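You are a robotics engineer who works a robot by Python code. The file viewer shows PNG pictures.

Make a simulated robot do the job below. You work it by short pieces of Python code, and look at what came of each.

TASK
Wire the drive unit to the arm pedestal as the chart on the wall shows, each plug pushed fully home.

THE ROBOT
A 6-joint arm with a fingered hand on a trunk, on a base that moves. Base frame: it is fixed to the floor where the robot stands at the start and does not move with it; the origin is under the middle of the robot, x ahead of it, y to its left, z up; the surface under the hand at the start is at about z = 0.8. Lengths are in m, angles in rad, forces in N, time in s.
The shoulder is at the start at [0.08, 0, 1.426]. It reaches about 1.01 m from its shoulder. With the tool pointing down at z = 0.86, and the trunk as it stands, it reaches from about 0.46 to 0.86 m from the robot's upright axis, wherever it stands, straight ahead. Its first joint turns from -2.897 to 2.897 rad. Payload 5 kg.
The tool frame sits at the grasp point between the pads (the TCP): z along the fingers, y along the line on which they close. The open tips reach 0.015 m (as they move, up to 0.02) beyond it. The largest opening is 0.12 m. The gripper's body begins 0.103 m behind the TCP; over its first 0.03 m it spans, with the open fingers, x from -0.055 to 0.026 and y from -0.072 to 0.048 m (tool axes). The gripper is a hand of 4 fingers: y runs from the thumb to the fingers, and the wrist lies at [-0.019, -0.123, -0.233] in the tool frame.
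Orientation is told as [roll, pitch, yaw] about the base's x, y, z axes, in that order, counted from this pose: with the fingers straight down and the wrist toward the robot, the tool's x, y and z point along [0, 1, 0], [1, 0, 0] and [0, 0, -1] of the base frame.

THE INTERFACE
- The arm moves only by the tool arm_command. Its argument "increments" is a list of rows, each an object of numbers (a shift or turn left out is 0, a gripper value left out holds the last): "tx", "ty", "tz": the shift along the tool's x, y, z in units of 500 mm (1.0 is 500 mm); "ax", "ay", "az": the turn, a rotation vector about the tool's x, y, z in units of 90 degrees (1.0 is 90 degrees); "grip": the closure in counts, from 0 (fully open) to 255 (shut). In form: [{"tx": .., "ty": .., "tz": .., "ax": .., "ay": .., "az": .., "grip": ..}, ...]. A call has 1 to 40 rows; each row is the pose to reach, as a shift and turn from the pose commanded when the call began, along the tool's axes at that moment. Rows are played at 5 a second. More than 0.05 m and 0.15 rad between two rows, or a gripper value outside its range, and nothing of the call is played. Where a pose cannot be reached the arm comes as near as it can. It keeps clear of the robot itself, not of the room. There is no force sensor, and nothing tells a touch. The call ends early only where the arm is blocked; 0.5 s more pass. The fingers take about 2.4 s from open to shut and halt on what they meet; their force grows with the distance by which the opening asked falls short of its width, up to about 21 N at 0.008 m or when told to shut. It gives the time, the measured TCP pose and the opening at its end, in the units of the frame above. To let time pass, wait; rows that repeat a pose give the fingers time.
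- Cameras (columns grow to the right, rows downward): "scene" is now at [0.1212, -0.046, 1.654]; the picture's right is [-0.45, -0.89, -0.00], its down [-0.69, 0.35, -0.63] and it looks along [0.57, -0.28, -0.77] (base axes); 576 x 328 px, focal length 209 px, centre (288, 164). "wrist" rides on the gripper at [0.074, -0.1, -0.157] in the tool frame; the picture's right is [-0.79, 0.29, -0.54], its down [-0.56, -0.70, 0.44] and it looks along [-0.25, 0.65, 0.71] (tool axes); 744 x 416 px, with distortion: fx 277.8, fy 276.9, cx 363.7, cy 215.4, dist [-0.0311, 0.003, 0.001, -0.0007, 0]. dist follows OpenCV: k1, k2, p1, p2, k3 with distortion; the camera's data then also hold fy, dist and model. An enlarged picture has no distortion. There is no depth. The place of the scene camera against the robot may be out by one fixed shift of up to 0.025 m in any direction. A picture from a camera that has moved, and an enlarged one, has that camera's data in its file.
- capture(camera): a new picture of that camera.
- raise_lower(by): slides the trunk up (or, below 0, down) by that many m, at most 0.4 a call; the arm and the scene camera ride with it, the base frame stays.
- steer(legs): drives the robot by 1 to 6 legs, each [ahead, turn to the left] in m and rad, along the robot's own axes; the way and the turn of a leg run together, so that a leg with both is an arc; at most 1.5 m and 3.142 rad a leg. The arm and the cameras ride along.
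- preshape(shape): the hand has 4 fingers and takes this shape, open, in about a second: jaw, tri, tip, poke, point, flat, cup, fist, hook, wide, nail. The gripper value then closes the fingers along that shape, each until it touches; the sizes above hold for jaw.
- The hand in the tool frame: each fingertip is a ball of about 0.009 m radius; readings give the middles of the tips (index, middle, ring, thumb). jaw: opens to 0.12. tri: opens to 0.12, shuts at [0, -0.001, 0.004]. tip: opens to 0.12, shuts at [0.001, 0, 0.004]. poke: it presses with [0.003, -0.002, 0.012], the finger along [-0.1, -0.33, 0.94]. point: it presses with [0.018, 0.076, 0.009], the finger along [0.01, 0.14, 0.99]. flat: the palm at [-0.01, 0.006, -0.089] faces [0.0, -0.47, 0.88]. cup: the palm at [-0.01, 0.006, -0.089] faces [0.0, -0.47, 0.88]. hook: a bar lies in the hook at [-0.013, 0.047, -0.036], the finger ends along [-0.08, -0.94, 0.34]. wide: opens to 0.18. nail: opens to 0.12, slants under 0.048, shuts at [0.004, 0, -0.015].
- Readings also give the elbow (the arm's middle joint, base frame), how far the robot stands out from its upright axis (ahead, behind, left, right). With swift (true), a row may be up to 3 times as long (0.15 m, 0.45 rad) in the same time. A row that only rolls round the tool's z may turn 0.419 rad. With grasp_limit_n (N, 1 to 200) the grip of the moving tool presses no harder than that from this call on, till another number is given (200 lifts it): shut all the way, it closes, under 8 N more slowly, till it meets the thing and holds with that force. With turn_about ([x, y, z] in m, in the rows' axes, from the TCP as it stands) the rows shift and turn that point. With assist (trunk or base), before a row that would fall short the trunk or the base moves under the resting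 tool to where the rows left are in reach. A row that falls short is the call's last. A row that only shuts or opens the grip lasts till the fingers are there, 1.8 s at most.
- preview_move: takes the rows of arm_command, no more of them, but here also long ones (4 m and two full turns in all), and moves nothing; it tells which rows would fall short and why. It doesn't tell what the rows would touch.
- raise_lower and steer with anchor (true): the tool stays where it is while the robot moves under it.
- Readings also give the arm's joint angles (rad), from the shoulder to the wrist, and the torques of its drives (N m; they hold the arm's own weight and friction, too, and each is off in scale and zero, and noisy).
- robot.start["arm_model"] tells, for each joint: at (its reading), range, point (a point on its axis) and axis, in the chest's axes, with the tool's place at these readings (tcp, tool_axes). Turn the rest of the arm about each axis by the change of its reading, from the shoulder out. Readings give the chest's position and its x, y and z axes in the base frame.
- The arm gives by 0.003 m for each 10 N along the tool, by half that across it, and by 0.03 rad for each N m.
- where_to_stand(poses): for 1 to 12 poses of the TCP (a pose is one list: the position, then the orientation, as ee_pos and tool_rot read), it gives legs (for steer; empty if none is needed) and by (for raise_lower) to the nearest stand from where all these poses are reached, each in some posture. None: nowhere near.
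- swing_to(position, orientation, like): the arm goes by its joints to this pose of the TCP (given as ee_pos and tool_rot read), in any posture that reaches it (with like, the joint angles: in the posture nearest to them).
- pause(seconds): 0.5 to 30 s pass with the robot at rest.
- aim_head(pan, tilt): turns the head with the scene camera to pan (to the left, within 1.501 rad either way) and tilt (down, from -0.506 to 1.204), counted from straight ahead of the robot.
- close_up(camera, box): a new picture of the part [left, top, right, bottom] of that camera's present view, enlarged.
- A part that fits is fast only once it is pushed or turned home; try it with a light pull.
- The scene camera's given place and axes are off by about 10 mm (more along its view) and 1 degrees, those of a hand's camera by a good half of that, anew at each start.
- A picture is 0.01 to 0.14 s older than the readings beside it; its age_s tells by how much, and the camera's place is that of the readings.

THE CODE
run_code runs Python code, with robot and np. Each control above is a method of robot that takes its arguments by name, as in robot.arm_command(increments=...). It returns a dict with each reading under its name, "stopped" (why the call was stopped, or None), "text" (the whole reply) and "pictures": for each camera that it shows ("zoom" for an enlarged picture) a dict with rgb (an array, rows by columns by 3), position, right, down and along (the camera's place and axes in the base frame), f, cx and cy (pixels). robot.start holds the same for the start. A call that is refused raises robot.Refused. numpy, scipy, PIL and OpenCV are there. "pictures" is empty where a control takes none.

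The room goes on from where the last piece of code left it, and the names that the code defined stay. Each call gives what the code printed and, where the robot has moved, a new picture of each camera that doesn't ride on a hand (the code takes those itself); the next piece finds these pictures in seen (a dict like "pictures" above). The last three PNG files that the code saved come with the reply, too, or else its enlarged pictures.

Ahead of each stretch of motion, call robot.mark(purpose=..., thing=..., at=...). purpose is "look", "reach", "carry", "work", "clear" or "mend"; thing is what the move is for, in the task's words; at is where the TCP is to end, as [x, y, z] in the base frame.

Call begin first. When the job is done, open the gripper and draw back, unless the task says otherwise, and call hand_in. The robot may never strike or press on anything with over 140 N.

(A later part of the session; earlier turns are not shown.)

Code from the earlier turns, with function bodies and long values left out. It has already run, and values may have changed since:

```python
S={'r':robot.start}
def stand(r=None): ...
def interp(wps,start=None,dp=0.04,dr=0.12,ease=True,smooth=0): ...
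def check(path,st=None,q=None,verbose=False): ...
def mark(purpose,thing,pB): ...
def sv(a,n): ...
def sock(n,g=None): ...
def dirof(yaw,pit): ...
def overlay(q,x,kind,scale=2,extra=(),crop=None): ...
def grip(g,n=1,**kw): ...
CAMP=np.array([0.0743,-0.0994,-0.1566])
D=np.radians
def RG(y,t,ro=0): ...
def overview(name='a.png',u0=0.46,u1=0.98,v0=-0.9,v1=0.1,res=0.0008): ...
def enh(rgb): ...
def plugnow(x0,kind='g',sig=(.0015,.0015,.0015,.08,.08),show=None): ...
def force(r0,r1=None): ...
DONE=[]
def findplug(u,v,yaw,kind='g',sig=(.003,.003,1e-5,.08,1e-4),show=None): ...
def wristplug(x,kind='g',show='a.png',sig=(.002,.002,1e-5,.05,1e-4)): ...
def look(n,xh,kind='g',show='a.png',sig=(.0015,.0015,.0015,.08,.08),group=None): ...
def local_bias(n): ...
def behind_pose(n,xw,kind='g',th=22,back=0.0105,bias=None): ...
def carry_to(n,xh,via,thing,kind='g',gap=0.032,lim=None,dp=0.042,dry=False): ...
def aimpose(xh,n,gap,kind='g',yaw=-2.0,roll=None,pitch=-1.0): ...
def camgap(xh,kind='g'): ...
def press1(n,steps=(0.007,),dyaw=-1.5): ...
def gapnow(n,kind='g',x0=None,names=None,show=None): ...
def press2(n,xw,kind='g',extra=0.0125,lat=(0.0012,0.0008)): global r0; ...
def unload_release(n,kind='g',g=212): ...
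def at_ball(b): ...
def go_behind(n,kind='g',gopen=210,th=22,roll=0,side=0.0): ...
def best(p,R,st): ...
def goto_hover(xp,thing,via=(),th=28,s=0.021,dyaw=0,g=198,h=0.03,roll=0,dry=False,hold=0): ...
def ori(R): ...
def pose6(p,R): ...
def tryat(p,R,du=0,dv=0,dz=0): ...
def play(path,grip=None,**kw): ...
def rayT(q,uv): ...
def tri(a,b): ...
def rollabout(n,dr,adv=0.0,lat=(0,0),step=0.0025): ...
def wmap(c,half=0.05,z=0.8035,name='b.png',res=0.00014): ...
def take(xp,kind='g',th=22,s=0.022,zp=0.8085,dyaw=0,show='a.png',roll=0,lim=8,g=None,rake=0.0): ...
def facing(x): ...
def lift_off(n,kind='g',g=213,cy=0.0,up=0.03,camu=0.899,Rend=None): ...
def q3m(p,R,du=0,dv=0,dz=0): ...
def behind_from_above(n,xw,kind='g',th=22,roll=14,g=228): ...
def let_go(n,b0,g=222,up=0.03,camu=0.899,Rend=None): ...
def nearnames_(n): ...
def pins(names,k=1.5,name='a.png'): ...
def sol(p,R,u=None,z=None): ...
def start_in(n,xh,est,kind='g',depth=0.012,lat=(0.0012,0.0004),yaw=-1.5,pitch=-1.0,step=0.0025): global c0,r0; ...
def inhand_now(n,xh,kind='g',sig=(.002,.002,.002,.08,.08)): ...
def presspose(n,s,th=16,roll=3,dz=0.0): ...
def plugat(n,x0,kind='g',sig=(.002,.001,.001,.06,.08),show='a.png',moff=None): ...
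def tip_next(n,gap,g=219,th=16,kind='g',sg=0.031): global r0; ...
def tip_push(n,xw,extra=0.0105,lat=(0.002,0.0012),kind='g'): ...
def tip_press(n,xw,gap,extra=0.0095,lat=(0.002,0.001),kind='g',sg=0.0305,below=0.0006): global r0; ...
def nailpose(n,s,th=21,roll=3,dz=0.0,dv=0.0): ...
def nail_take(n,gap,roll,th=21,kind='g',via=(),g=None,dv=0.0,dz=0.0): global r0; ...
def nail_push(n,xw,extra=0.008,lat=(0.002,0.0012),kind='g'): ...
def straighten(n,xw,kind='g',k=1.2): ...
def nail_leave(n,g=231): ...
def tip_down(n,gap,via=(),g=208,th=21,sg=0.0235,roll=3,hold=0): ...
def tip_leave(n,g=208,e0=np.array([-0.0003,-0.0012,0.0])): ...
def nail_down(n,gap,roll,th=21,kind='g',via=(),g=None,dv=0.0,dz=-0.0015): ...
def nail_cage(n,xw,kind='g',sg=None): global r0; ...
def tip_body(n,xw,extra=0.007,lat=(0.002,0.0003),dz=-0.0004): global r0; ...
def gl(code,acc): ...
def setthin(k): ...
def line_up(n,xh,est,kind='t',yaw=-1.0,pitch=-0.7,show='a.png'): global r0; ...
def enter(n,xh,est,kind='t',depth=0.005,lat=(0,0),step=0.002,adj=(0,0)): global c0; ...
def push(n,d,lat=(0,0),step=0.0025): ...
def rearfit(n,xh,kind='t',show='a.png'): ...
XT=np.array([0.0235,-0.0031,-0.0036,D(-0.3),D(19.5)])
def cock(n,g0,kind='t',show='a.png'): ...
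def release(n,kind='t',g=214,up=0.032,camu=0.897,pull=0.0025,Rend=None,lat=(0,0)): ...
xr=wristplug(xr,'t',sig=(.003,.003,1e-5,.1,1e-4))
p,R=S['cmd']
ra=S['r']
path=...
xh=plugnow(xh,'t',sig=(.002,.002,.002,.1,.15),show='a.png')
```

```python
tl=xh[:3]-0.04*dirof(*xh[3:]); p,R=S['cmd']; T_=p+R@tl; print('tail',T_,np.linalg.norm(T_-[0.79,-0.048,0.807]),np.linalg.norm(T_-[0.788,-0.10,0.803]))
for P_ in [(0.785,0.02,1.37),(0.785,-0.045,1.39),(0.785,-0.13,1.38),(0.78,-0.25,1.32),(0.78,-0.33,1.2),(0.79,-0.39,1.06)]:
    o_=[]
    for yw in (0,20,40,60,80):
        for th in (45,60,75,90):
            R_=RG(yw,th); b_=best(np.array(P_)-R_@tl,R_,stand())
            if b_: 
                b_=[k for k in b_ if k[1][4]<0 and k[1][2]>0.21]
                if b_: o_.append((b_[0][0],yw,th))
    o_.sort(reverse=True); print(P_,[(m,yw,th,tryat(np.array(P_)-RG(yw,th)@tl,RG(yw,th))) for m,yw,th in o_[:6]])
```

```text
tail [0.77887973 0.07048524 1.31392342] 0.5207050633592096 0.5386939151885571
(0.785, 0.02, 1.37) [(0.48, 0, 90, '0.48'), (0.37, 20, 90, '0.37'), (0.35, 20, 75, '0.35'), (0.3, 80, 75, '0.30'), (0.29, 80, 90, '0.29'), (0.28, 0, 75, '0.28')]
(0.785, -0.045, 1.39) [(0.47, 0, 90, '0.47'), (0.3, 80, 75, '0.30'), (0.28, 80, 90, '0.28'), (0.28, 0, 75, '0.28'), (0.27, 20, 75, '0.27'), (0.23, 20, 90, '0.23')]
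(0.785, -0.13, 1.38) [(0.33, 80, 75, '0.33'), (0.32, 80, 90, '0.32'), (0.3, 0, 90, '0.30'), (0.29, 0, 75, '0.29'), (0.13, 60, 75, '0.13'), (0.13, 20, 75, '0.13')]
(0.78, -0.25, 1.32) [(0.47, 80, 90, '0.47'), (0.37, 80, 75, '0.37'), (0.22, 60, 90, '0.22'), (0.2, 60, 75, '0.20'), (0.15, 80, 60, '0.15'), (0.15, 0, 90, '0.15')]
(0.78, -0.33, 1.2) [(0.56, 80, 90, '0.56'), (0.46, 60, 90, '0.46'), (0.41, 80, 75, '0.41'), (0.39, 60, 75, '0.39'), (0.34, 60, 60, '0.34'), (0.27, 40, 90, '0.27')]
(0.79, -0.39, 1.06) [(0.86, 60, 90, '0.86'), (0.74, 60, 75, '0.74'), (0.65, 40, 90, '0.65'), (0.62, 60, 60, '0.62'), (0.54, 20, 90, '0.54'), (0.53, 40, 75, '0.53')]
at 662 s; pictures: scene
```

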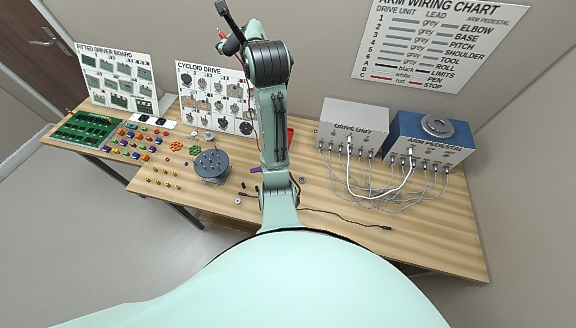

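```python
def tailpose(P_,yw,th,st=0.025): R_=RG(yw,th); return (np.array(P_)-R_@tl,R_,st)
path=interp([tailpose((0.783,0.01,1.362),77,74),tailpose((0.783,-0.05,1.388),79,78,0.02),tailpose((0.782,-0.12,1.385),80,80,0.02),tailpose((0.78,-0.20,1.355),80,82,0.022),tailpose((0.778,-0.28,1.305),78,84)],smooth=2); check(path)
mark('carry',S['what'],path[-1][0]); play(path)
overview('b.png',0.62,0.97,-0.5,0.12,0.0005);
```

```text
rows 20 min margin 0.26 max joint step 0.08 end q [ 0.58  0.52  2.08  1.29 -1.5   0.99]
t 666.9 at [ 0.7813 -0.2622  1.3184] err mm [-0.8  0.7  1.3] mrad [-1.1  0.2 -1.9] open 0.005
at 667 s; pictures: scene, b.png
```

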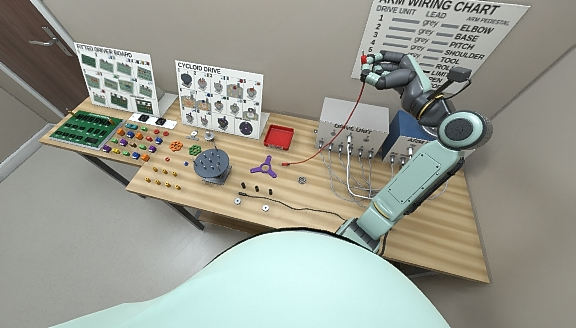

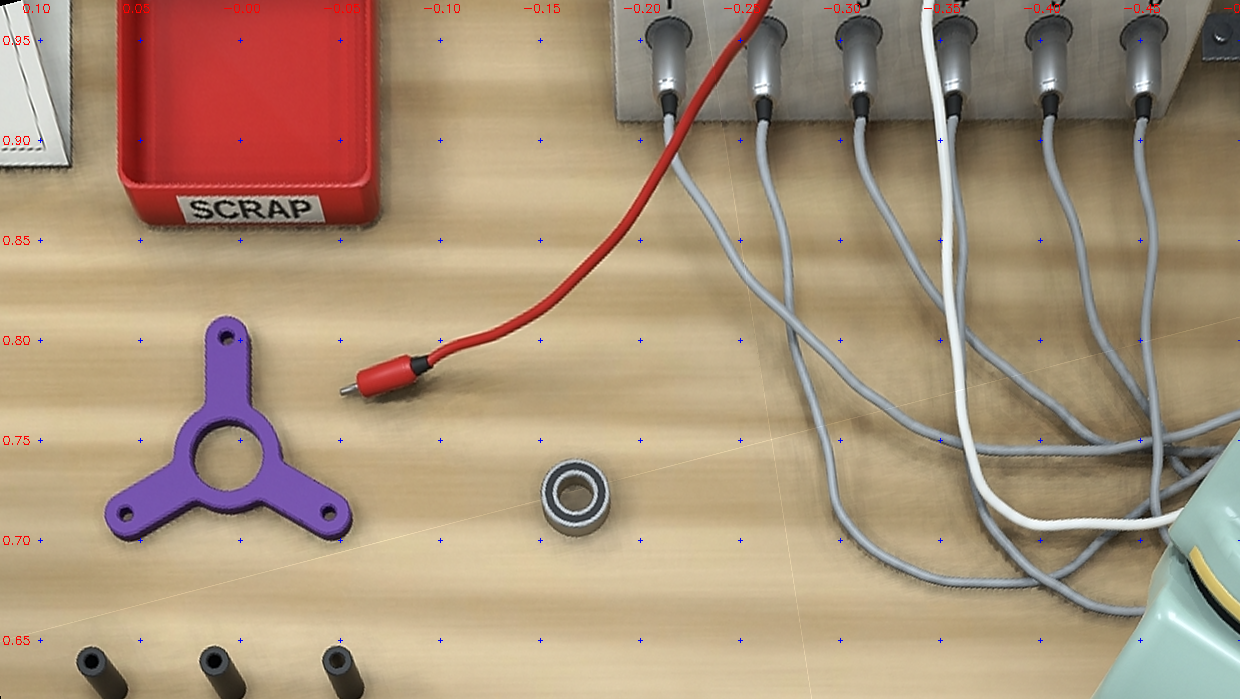

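```python
via=[tailpose((0.775,-0.345,1.2),68,72,0.035),tailpose((0.765,-0.39,1.07),38,48,0.035),tailpose((0.775,-0.397,0.995),10,27,0.035)]
XT2=np.array([0.0236,-0.002,-0.003,D(0),D(20)])
ok=carry_to('C',XT2,via,S['what'],'t',gap=0.028)
if ok:
    grip(255,grasp_limit_n=200)
    xh,est=look('C',xh,'t',sig=(.002,.002,.002,.08,.1))
    overview('b.png',0.62,0.97,-0.5,0.12,0.0007);
```

```text
rows 21 min margin 0.27 max joint step 0.19 end q [ 0.13  0.51  1.44 -0.53 -1.59  1.51]
t 671.4 at [ 0.8421 -0.3971  0.9133] err mm [-0.5  0.9  0.5] mrad [-2.  -0.4  0. ] open 0.0047
t 671.7 open 0.0048 [0.0049, 0.0107, -0.015] [0.0034, -0.0125, -0.0162] None
  rings [('C', 60, 0.24)] corr [ 0.4 -0.4  1.1  0.5 -0.9  0.1] r 11.000 b 0.00
face [23.1 -0.5 -0.9] yaw,tilt [-0.2 21. ] pinch s 23.0 off [-2.5  0.5  6.4]
  n 179 inl 0.95 sc 0.97 tips [0.0049, 0.0107, -0.015] [0.0034, -0.0125, -0.0162]
tip-socket [-29.8  -2.2  -2.5] dir deg [-1.7 -1.9] p-cmd [-0.6  0.   0.3] rot [-1.1 -1.2 -0.3]
at 672 s; pictures: scene, a.png, b.png
```

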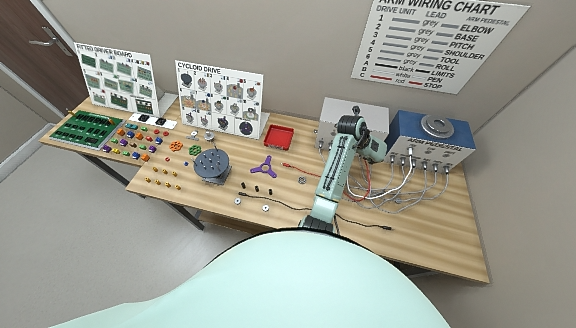

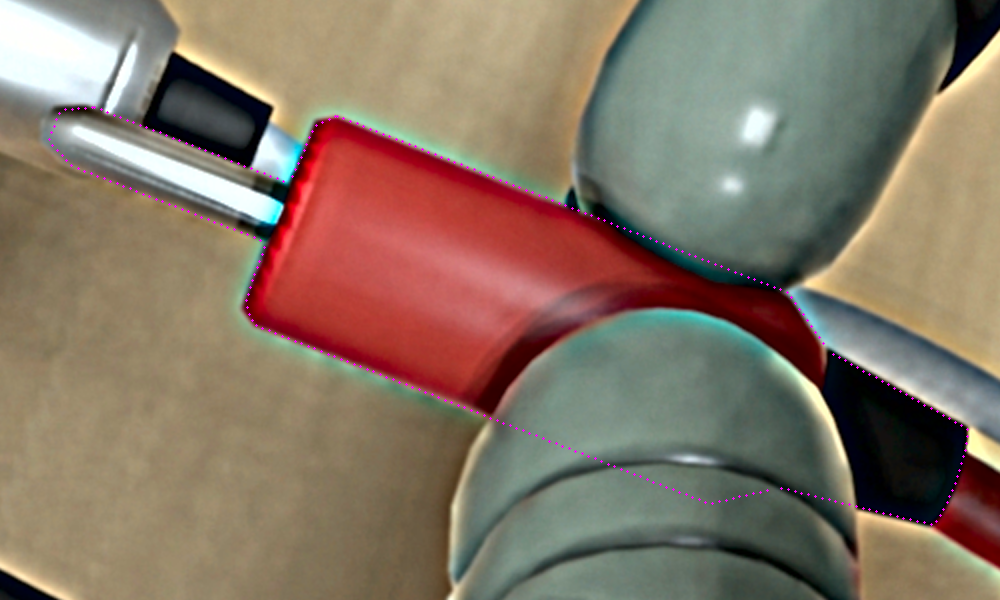

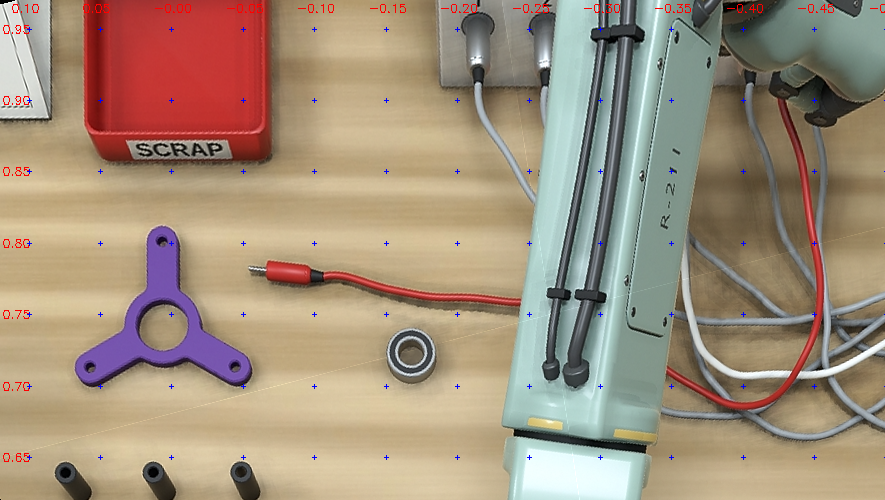

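```python
S['what']='red lead, plug into C'
xh[:3]=CAMP+(xh[:3]-CAMP)*0.994
xh,est=line_up('C',xh,est,pitch=-1.5,show='b.png')
qq=dict(S['qh']); qq['rgb']=enh(qq['rgb']); sv(overlay(qq,xh,'t',2,crop=(xh[:3]-0.013*dirof(*xh[3:]),1000,600)),'a.png')
```

```text
t 672.9 at [ 0.8672 -0.3957  0.9148] err mm [-1.3  1.1  0.8] mrad [ 1.1  0.9 -6.2] open 0.0045
  rings [('C', 59, 0.2)] corr [ 0.9 -0.1  1.8  0.5 -0.8 -0.5] r 11.001 b 0.01
face [23.8 -1.  -2.3] yaw,tilt [-0.4 19.7] pinch s 23.2 off [-2.  -0.3  5.6]
  n 171 inl 0.95 sc 0.92 tips [0.0049, 0.0107, -0.015] [0.0031, -0.0119, -0.0164]
tip-socket [-4.  -0.1  0.4] dir deg [-1.2 -0.2] p-cmd [-0.8  0.2 -0.2] rot [-0.8 -0.8 -4.7]
at 673 s; pictures: scene, b.png, a.png
```

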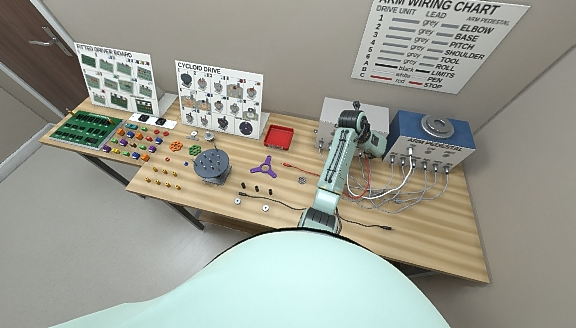

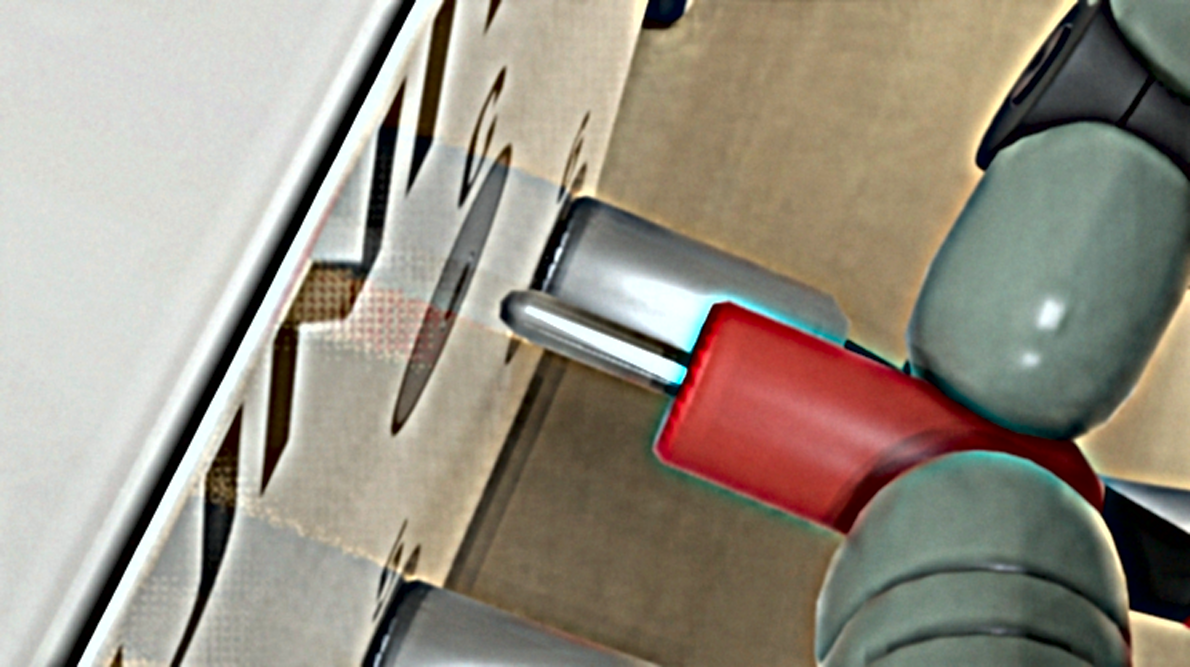

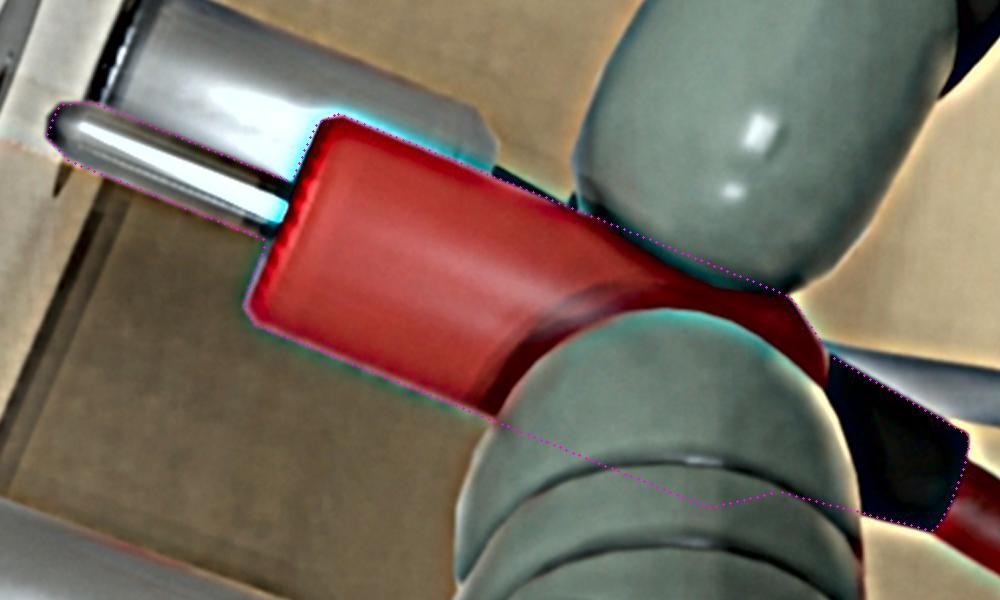

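```python
enter('C',xh,est,depth=0.010,lat=(0.0006,0.0006),adj=(0.0,0.0002))
x2=inhand_now('C',xh,'t')
```

```text
t 674.5 at [ 0.8795 -0.3981  0.9147] err mm [-3.  -2.   0.3] mrad [2.1 1.9 0.9] open 0.0031
F [2.4 1.8 2. ] hand 8.3 [0.0068, 0.0109, -0.0139] [0.0019, -0.012, -0.0155]
face [22.2 -0.4 -1.7] yaw,tilt [-1.3 21.2] pinch s 21.3 off [-2.   0.6  5.3]
  face-socket [-6.5 -2.6 -0.9] dir [ 0.1 -1.8] n 134 inl 0.96
at 675 s; pictures: scene, a.png
```

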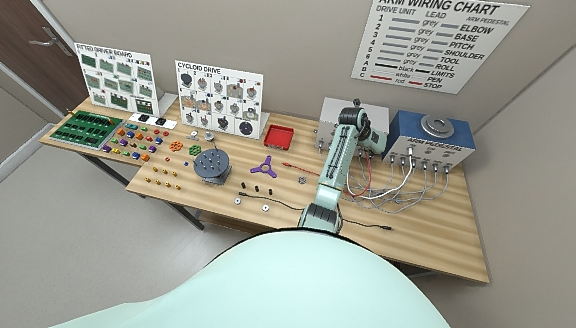

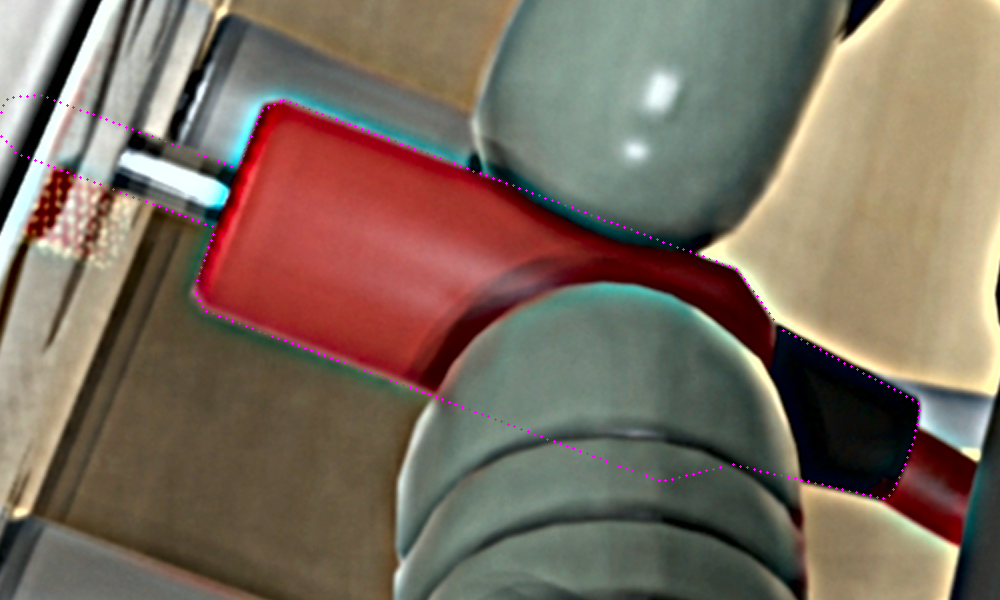

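```python
push('C',0.0125,(0.001,0.0008))
xw=cock('C',(0.0,0.002,0.004))
```

```text
t 676.0 at [ 0.8891 -0.3962  0.9151] err mm [-5.9 -1.  -0.1] mrad [ 1.2  6.9 -2.6] open 0.0032
F [14.4  2.6  2.6] hand 17.9 [0.0062, 0.0106, -0.0144] [0.0014, -0.0119, -0.0172]
  face-socket [ 1.2 -1.1 -0.7] yaw,pitch [-0.3 -2.9] n 98 inl 0.93 s 20.3 off [-0.3 -0.4 -6.4]
  face-socket [ 1.1 -1.1 -0.6] yaw,pitch [ 0. -2.] n 96 inl 0.95 s 20.2 off [-0.2 -0.5 -6.6]
  face-socket [-2.6 -1.2 -0.6] yaw,pitch [4.6 6.4] n 92 inl 0.86 s 15.2 off [ 1.2 -1.8 -9. ]
at 676 s; pictures: scene, a.png
```

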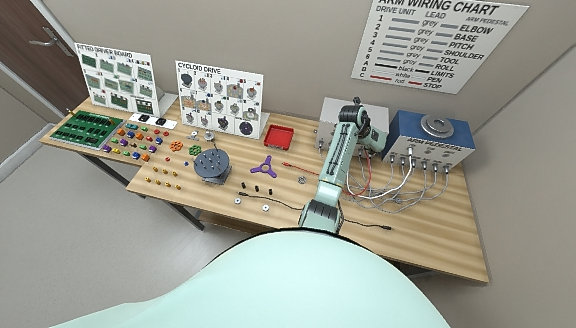

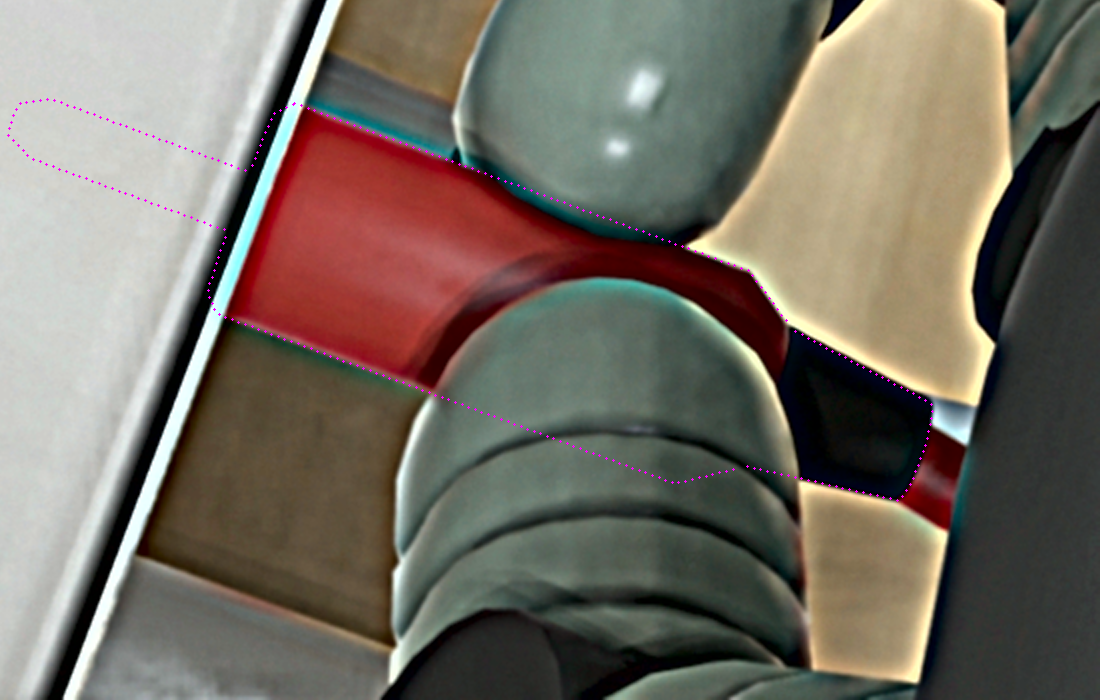

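```python
release('C',lat=(-0.0012,-0.001),pull=0.002)
pins(['C','B','4','5','6'])
xw=gapnow('C','t',x0=np.r_[sock('C'),0,0],show='b.png')
```

```text
t 676.9 at [ 0.8866 -0.3956  0.9145] err mm [-0.3  0.8  0.3] mrad [0.1 3.  3. ] open 0.0033
light pull F [-0.7  2.5  3.6]
t 679.6 at [ 0.8771 -0.3951  0.9482] err mm [-0.8  1.2  2. ] mrad [1.1 0.9 3.8] open 0.0205
cam [ 0.8969 -0.3134  1.1295]
no rings
  face-socket [0.1 0.4 0.2] yaw,pitch [2.9 5.3] inl 0.98 s 28.3 off [  4.1  -2.8 -42.5] p-cmd [-0.8  1.9  1.5]
at 680 s; pictures: scene, a.png, b.png
```

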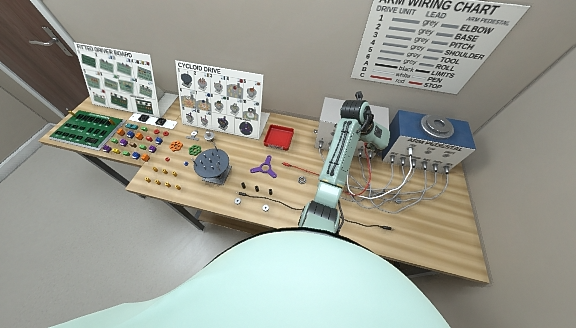

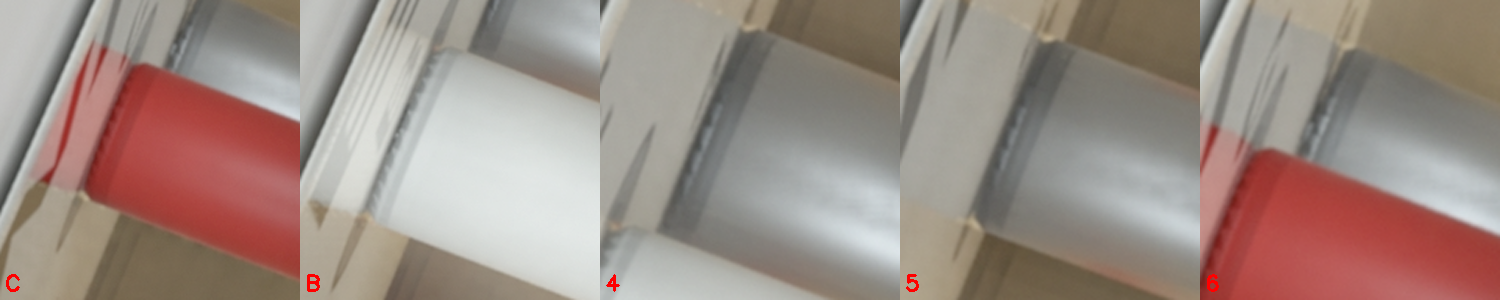

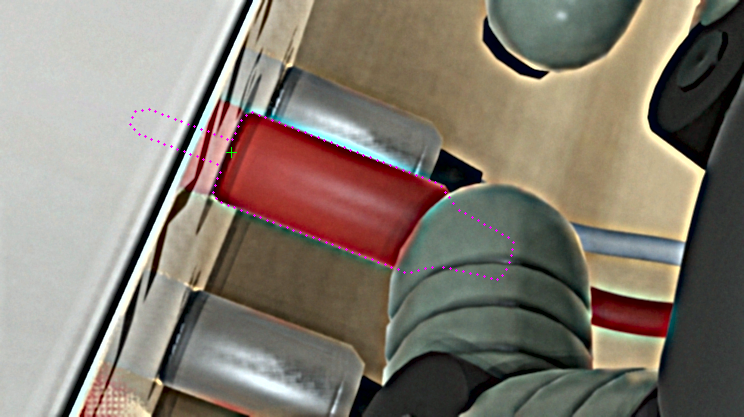

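```python
DONE.append('C')
xr=findplug(0.782,-0.068,82,'t',sig=(.004,.004,1e-5,.1,1e-4),show='b.png'); xr[:2]-=[0.008,0.001]
S['what']='red lead, plug for STOP'
p,R=S['cmd']
via=[(p+[-0.035,0.02,0.022],RG(6,21,4),0.03),(np.array([0.79,-0.20,0.945]),RG(55,21,1))]
ok=goto_hover(xr,S['what'],via,th=21,s=0.0225,g=214)
if ok: xr=wristplug(xr,'t',sig=(.003,.003,1e-5,.06,1e-4))
```

```text
plug [ 0.7848 -0.0661] yaw 83.8 inl 0.91 sc 1.15
rows 16 min margin 0.32 max joint step 0.12 end q [-0.12  0.06  1.7   0.16 -1.04  0.33]
t 683.0 at [ 0.7715 -0.0871  0.8253] err mm [-2.2  1.1  2.3] mrad [ 1.2 -3.1  3.2] open 0.0205
wrist plug [ 0.7787 -0.0668] yaw 84.0 moved [2.  0.2] inl 0.93 sc 0.88
at 683 s; pictures: scene, b.png, a.png
```

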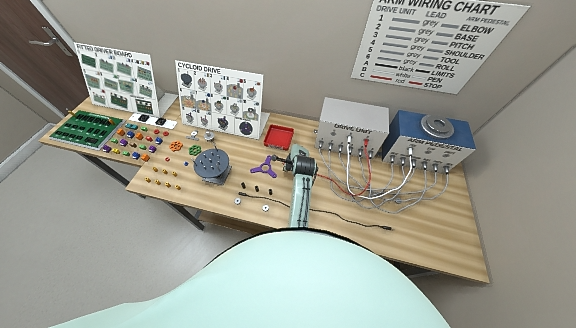

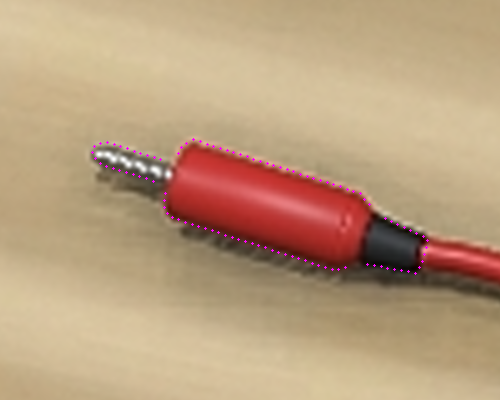

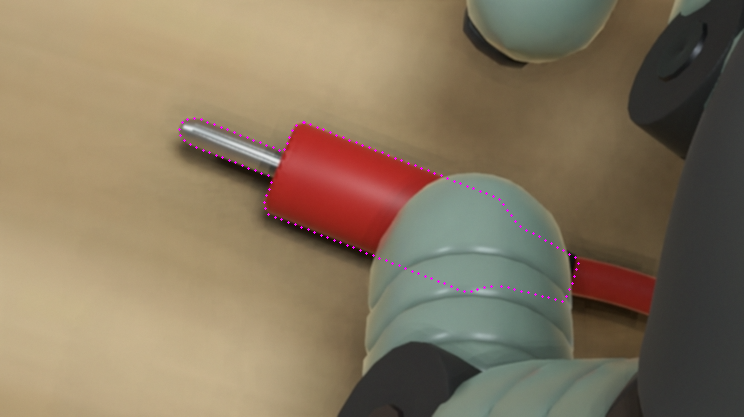

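```python
xh=take(xr,'t',th=21,s=0.0225,zp=0.807,g=214)
overview('b.png',0.55,0.97,-0.86,0.06,0.0006);
```

```text
t 684.3 at [ 0.7722 -0.0872  0.7936] err mm [-3.5  0.8  2.6] mrad [ 1.3 -2.1 -0.2] open 0.0207
  tips [0.0035, 0.0186, -0.0153] [0.0023, -0.02, -0.0173] F [ 2.6  0.8 -5.9]
t 685.0 open 0.011 [0.0052, 0.0125, -0.0151] [0.0029, -0.0161, -0.0172] None
t 685.7 open 0.0082 [0.0057, 0.0097, -0.0156] [0.0031, -0.0145, -0.0179] None
  F [ 0.7 -0.4 -3. ]
face [24.1 -3.  -4.1] yaw,tilt [-2.4 21.7] pinch s 23.0 off [-1.6  0.4  4.2]
  n 194 inl 0.96 sc 1.01 tips [0.0057, 0.0097, -0.0156] [0.0031, -0.0145, -0.0179]
at 686 s; pictures: scene, a.png, b.png
```

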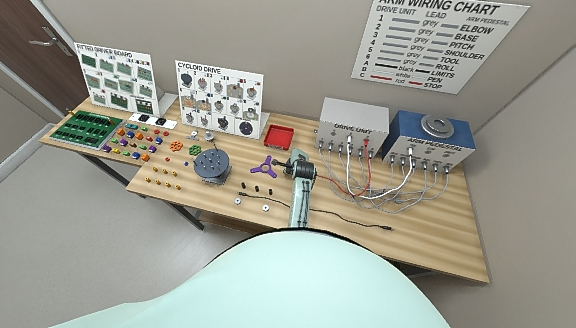

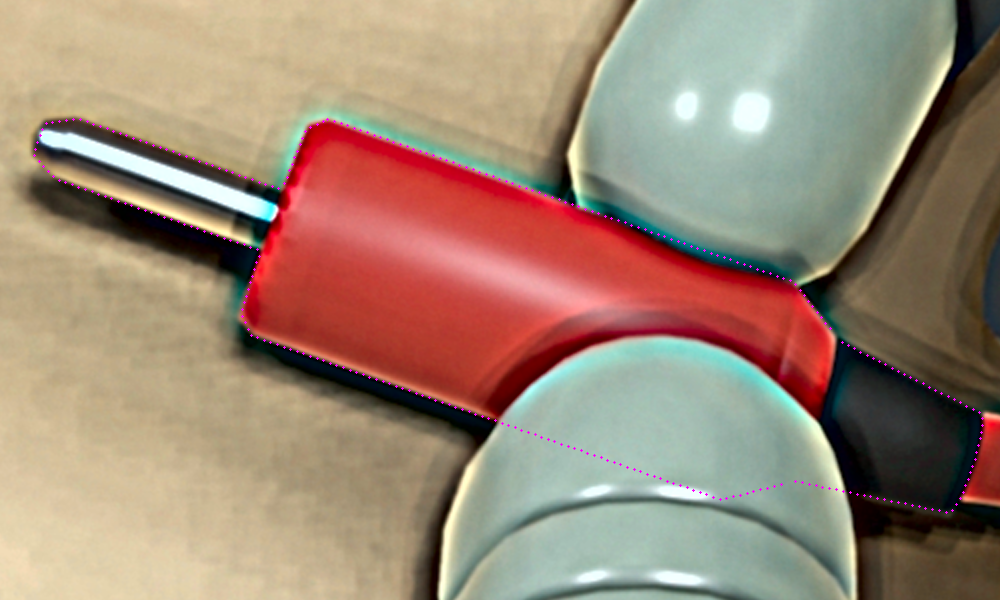

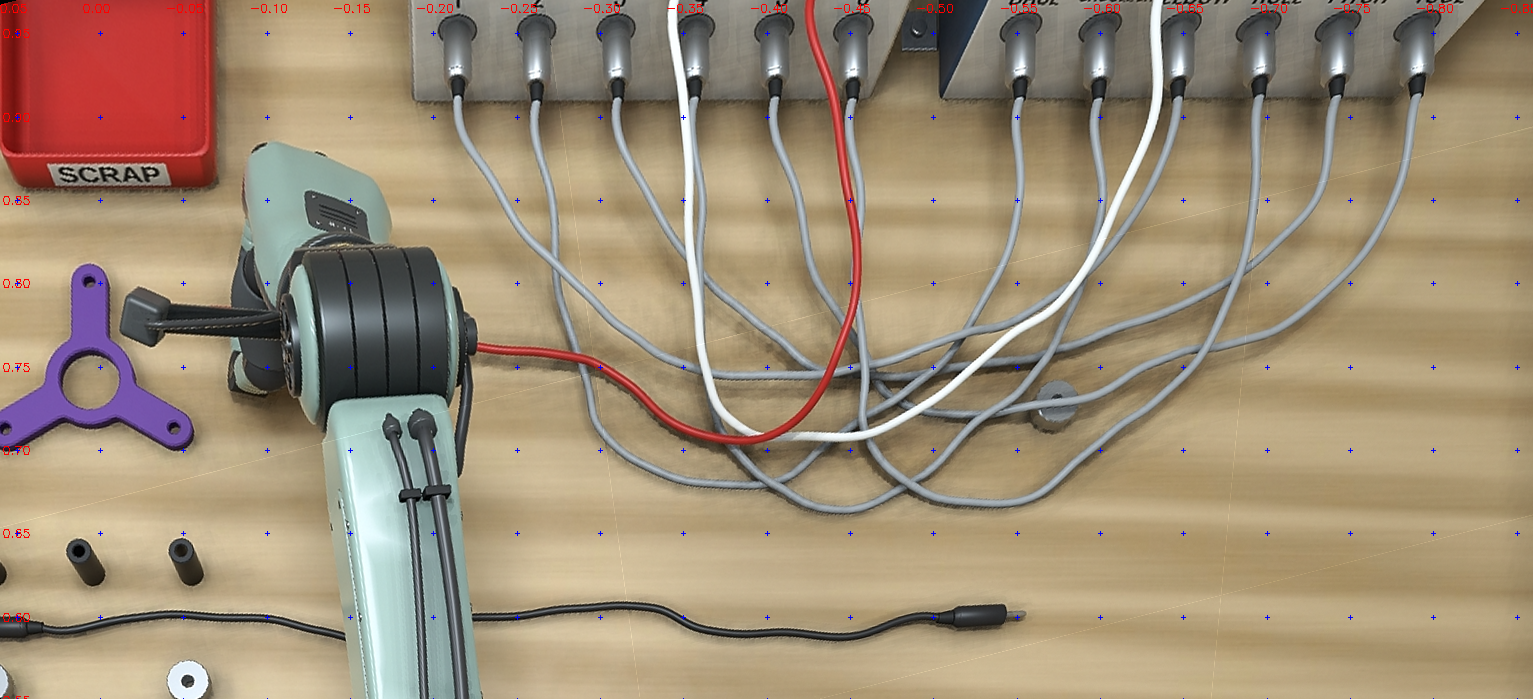

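```python
p,R=S['cmd']
via=[(p+[0,0,0.016],R,0.008),(p+[0,-0.02,0.07],RG(82,22),0.025),(np.array([0.755,-0.27,1.06]),RG(58,36)),(np.array([0.745,-0.45,1.09]),RG(25,38,2)),(np.array([0.765,-0.61,1.01]),RG(2,26,4))]
ok=carry_to('STOP',XT,via,S['what'],'t',gap=0.028,lim=12,dp=0.038)
if ok:
    grip(255,grasp_limit_n=200)
    xh,est=look('STOP',XT,'t',sig=(.002,.002,.002,.08,.1))
    overview('b.png',0.55,0.97,-0.86,0.06,0.0007);
```

```text
rows 29 min margin 0.24 max joint step 0.23 end q [ 0.52  0.75  1.   -0.38 -1.25  1.25]
t 691.8 at [ 0.8429 -0.6474  0.913 ] err mm [-0.9  0.5  0.6] mrad [1.2 1.3 0.2] open 0.0035
t 692.4 open 0.0025 [0.0062, 0.0093, -0.0135] [0.0045, -0.014, -0.0168] None
  rings [('STOP', 60, 0.27), ('LIMITS', 60, 0.22)] corr [ 0.   0.6  0.2  0.6 -0.1  0.6] r 11.006 b 0.05
face [24.2 -1.6 -0.9] yaw,tilt [-0.4 19.4] pinch s 22.5 off [-2.4  0.9  6.8]
  n 192 inl 0.93 sc 1.04 tips [0.0062, 0.0093, -0.0135] [0.0045, -0.014, -0.0168]
tip-socket [-29.   -0.3  -2. ] dir deg [-1.9 -0.9] p-cmd [-1.   2.   0.7] rot [-0.6 -0.8 -0. ]
at 692 s; pictures: scene, a.png, b.png
```

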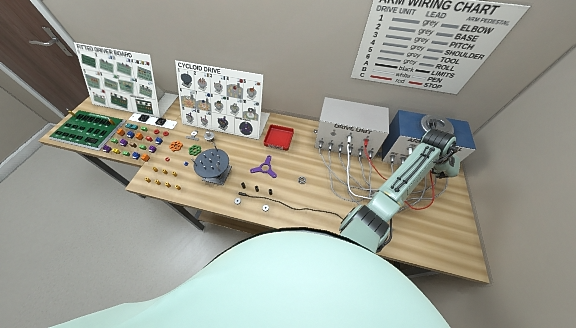

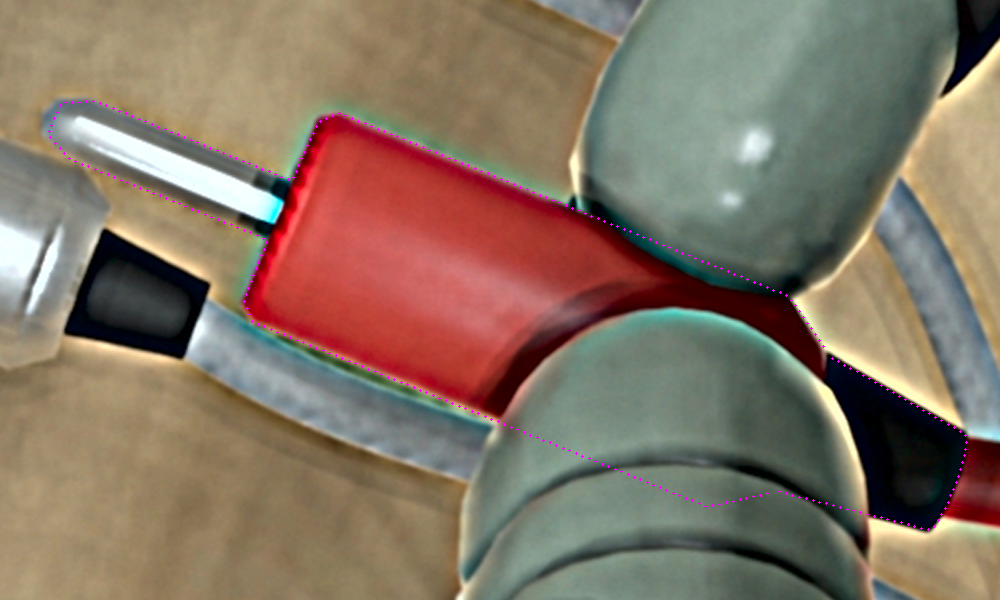

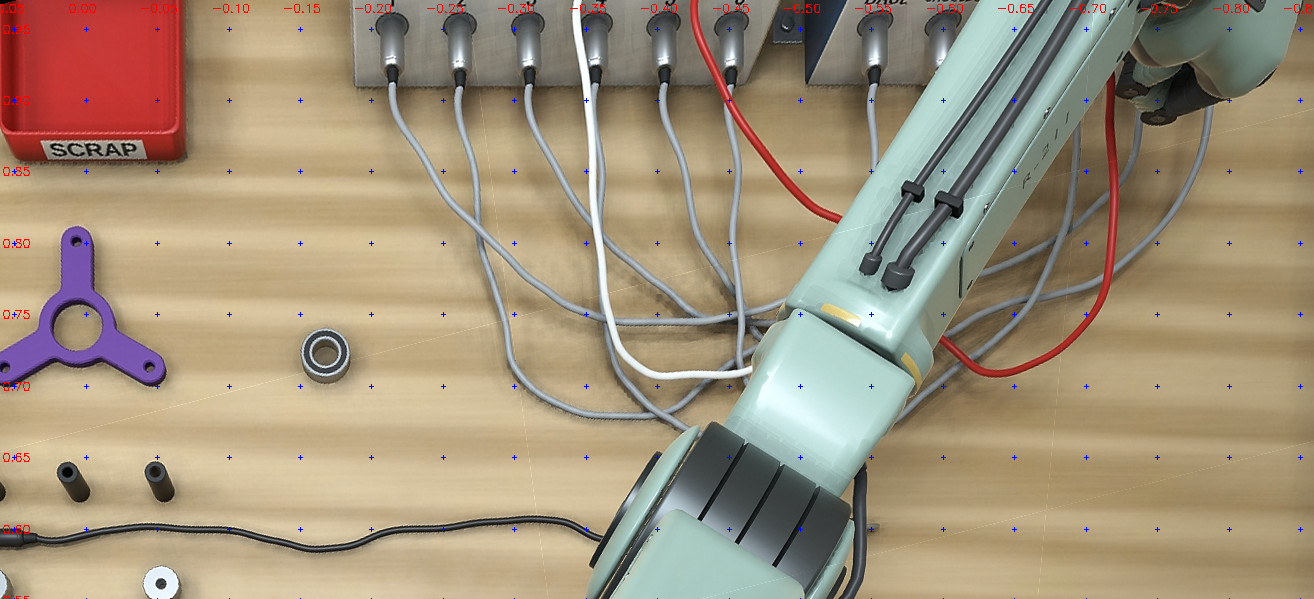

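```python
S['what']='red lead, plug into STOP'
xh[:3]=CAMP+(xh[:3]-CAMP)*0.992
xh,est=line_up('STOP',xh,est,pitch=-1.5,show='b.png')
def showhand(name='a.png'):
    qq=dict(S['qh']); qq['rgb']=enh(qq['rgb']); sv(overlay(qq,xh,'t',2,crop=(xh[:3]-0.013*dirof(*xh[3:]),1000,600)),name)
showhand()
```

```text
t 693.5 at [ 0.8663 -0.6494  0.9151] err mm [-2.4 -0.5  1.7] mrad [0.6 0.3 5.1] open 0.0023
  rings [('STOP', 60, 0.27), ('LIMITS', 59, 0.23)] corr [1.3 1.1 0.9 1.4 1.  0.9] r 11.006 b 0.06
face [24.5 -2.1 -1.4] yaw,tilt [-0.3 19.3] pinch s 23.3 off [-2.1  0.8  5.9]
  n 194 inl 0.90 sc 1.05 tips [0.0054, 0.0087, -0.0138] [0.0037, -0.0141, -0.0162]
tip-socket [-3.7 -0.7 -0.4] dir deg [-0.9 -1.4] p-cmd [-0.8  1.5  1.1] rot [-0.3 -1.2  2.9]
at 694 s; pictures: scene, b.png, a.png
```

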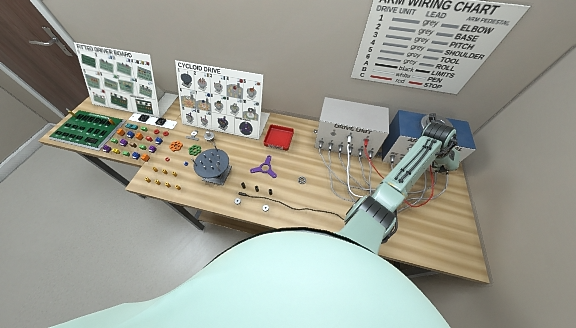

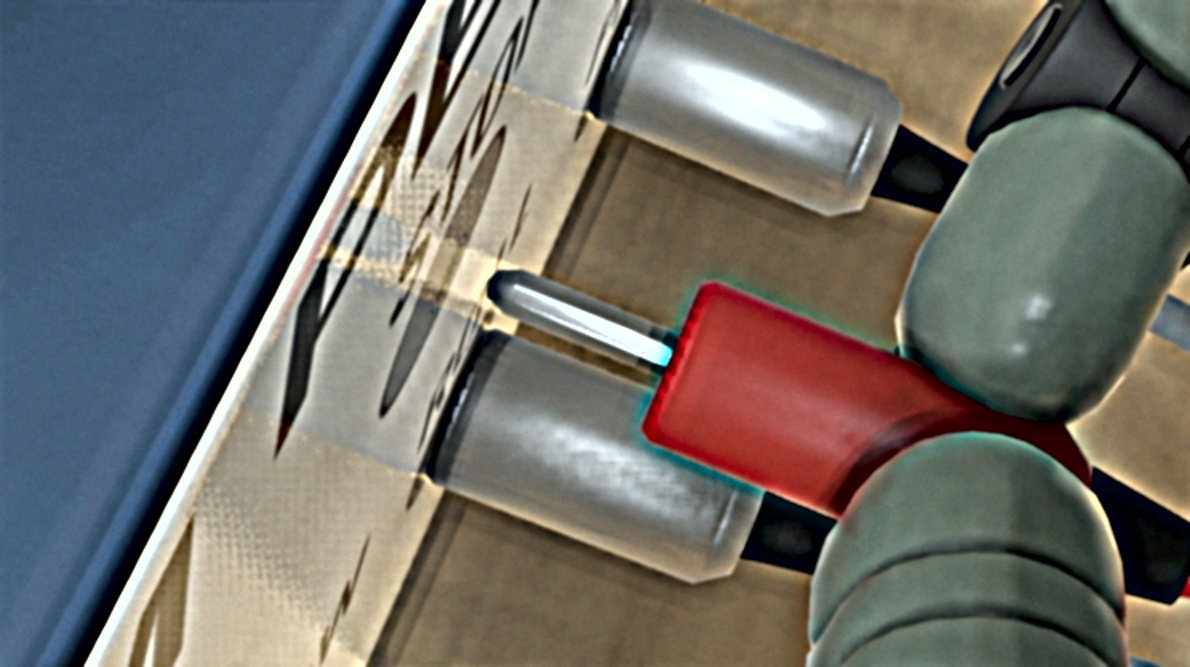

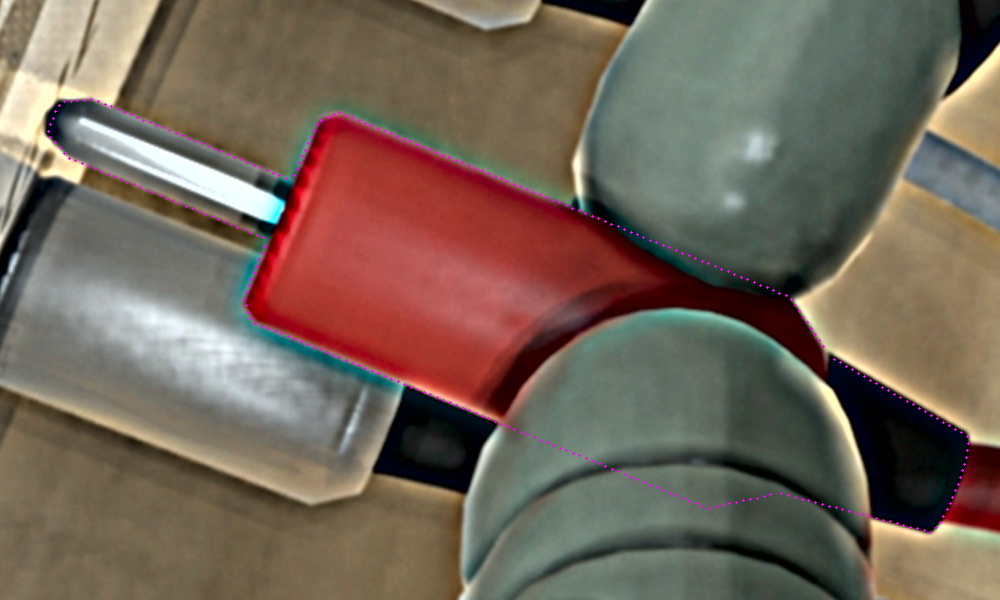

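```python
enter('STOP',xh,est,depth=0.010,lat=(0.0007,0.0007),adj=(-0.0002,-0.0002))
x2=inhand_now('STOP',xh,'t')
```

```text
t 695.3 at [ 0.8793 -0.6485  0.9142] err mm [-3.1 -0.9 -0.1] mrad [ 0.7  1.3 -0.8] open 0.0013
F [4.7 1.2 2.2] hand 9.4 [0.0068, 0.0104, -0.0132] [0.0032, -0.0134, -0.0162]
face [23.9 -1.4 -1. ] yaw,tilt [-2.2 19.2] pinch s 22.4 off [-2.2  0.9  6.4]
  face-socket [-4.5 -0.4 -1.7] dir [ 0.6 -1.2] n 131 inl 0.94
at 695 s; pictures: scene, a.png
```

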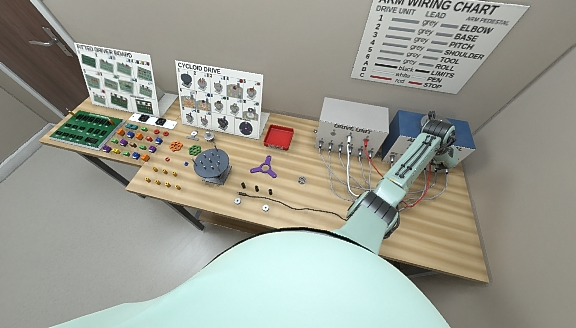

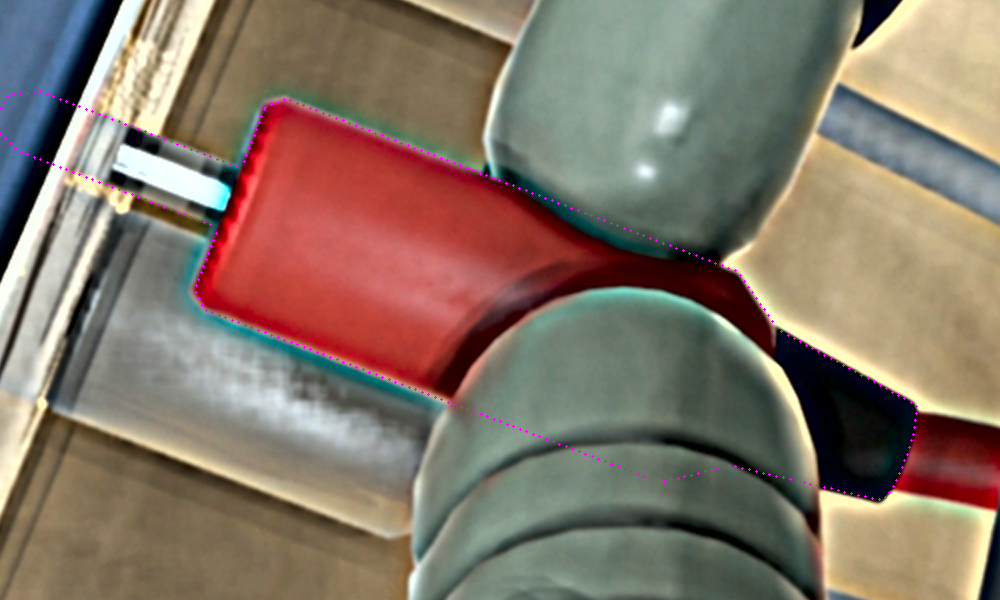

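```python
push('STOP',0.0135,(0.0013,0.001))
xw=cock('STOP',(0.0,0.002,0.004))
```

```text
t 696.9 at [ 0.8873 -0.6484  0.9158] err mm [-8.6 -2.1  0.5] mrad [-0.3  3.3 -1.6] open 0.0013
F [15.   1.7  3.9] hand 17.3 [0.0068, 0.0104, -0.0132] [0.0028, -0.0126, -0.0165]
  face-socket [ 1.4 -0.4 -0.9] yaw,pitch [-0.4 -4. ] n 88 inl 0.99 s 20.9 off [-0.5  0.3 -6.7]
  face-socket [ 1.3 -0.4 -0.9] yaw,pitch [ 0.4 -2.5] n 88 inl 0.98 s 20.6 off [-0.3  0.  -7.2]
  face-socket [ 1.3 -0.4 -0.8] yaw,pitch [ 0.2 -3. ] n 87 inl 0.90 s 20.7 off [-0.4  0.2 -6.9]
at 697 s; pictures: scene, a.png
```

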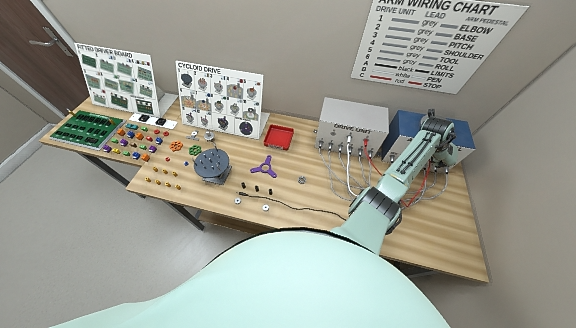

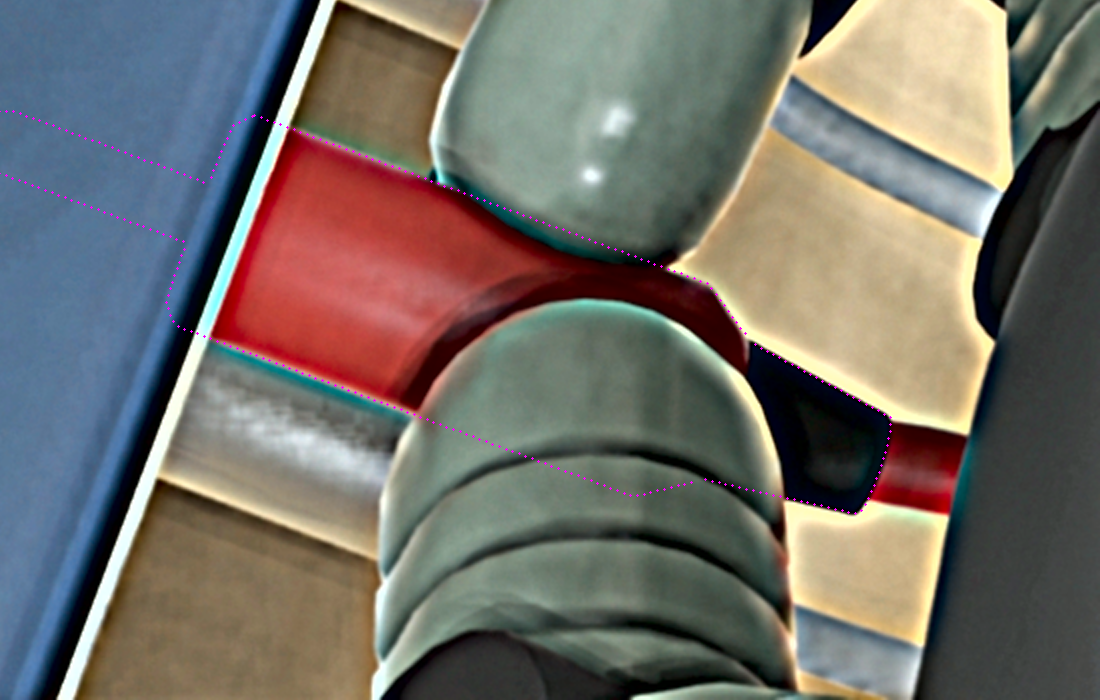

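```python
release('STOP',lat=(-0.0016,-0.0014),pull=0.0028)
pins(['STOP','PEN','ELBOW','ROLL','PITCH'])
xw=gapnow('STOP','t',x0=np.r_[sock('STOP'),0,0],show='b.png')
```

```text
t 697.9 at [ 0.8864 -0.6463  0.916 ] err mm [1.  1.6 2.1] mrad [-1.4 -2.6  4.8] open 0.0013
light pull F [-1.9 -0.5  0.4]
t 699.8 at [ 0.8714 -0.6464  0.9468] err mm [-1.5  1.5  0.9] mrad [-0.4 -1.7  0.9] open 0.0199
cam [ 0.8959 -0.5645  1.1274]
  face-socket [-0.2 -2.2 -4.3] yaw,pitch [-1.9 -1.8] inl 0.94 s 39.2 off [ -1.2   1.  -40. ] p-cmd [-2.1  0.8 -0.4]
at 700 s; pictures: scene, a.png, b.png
```

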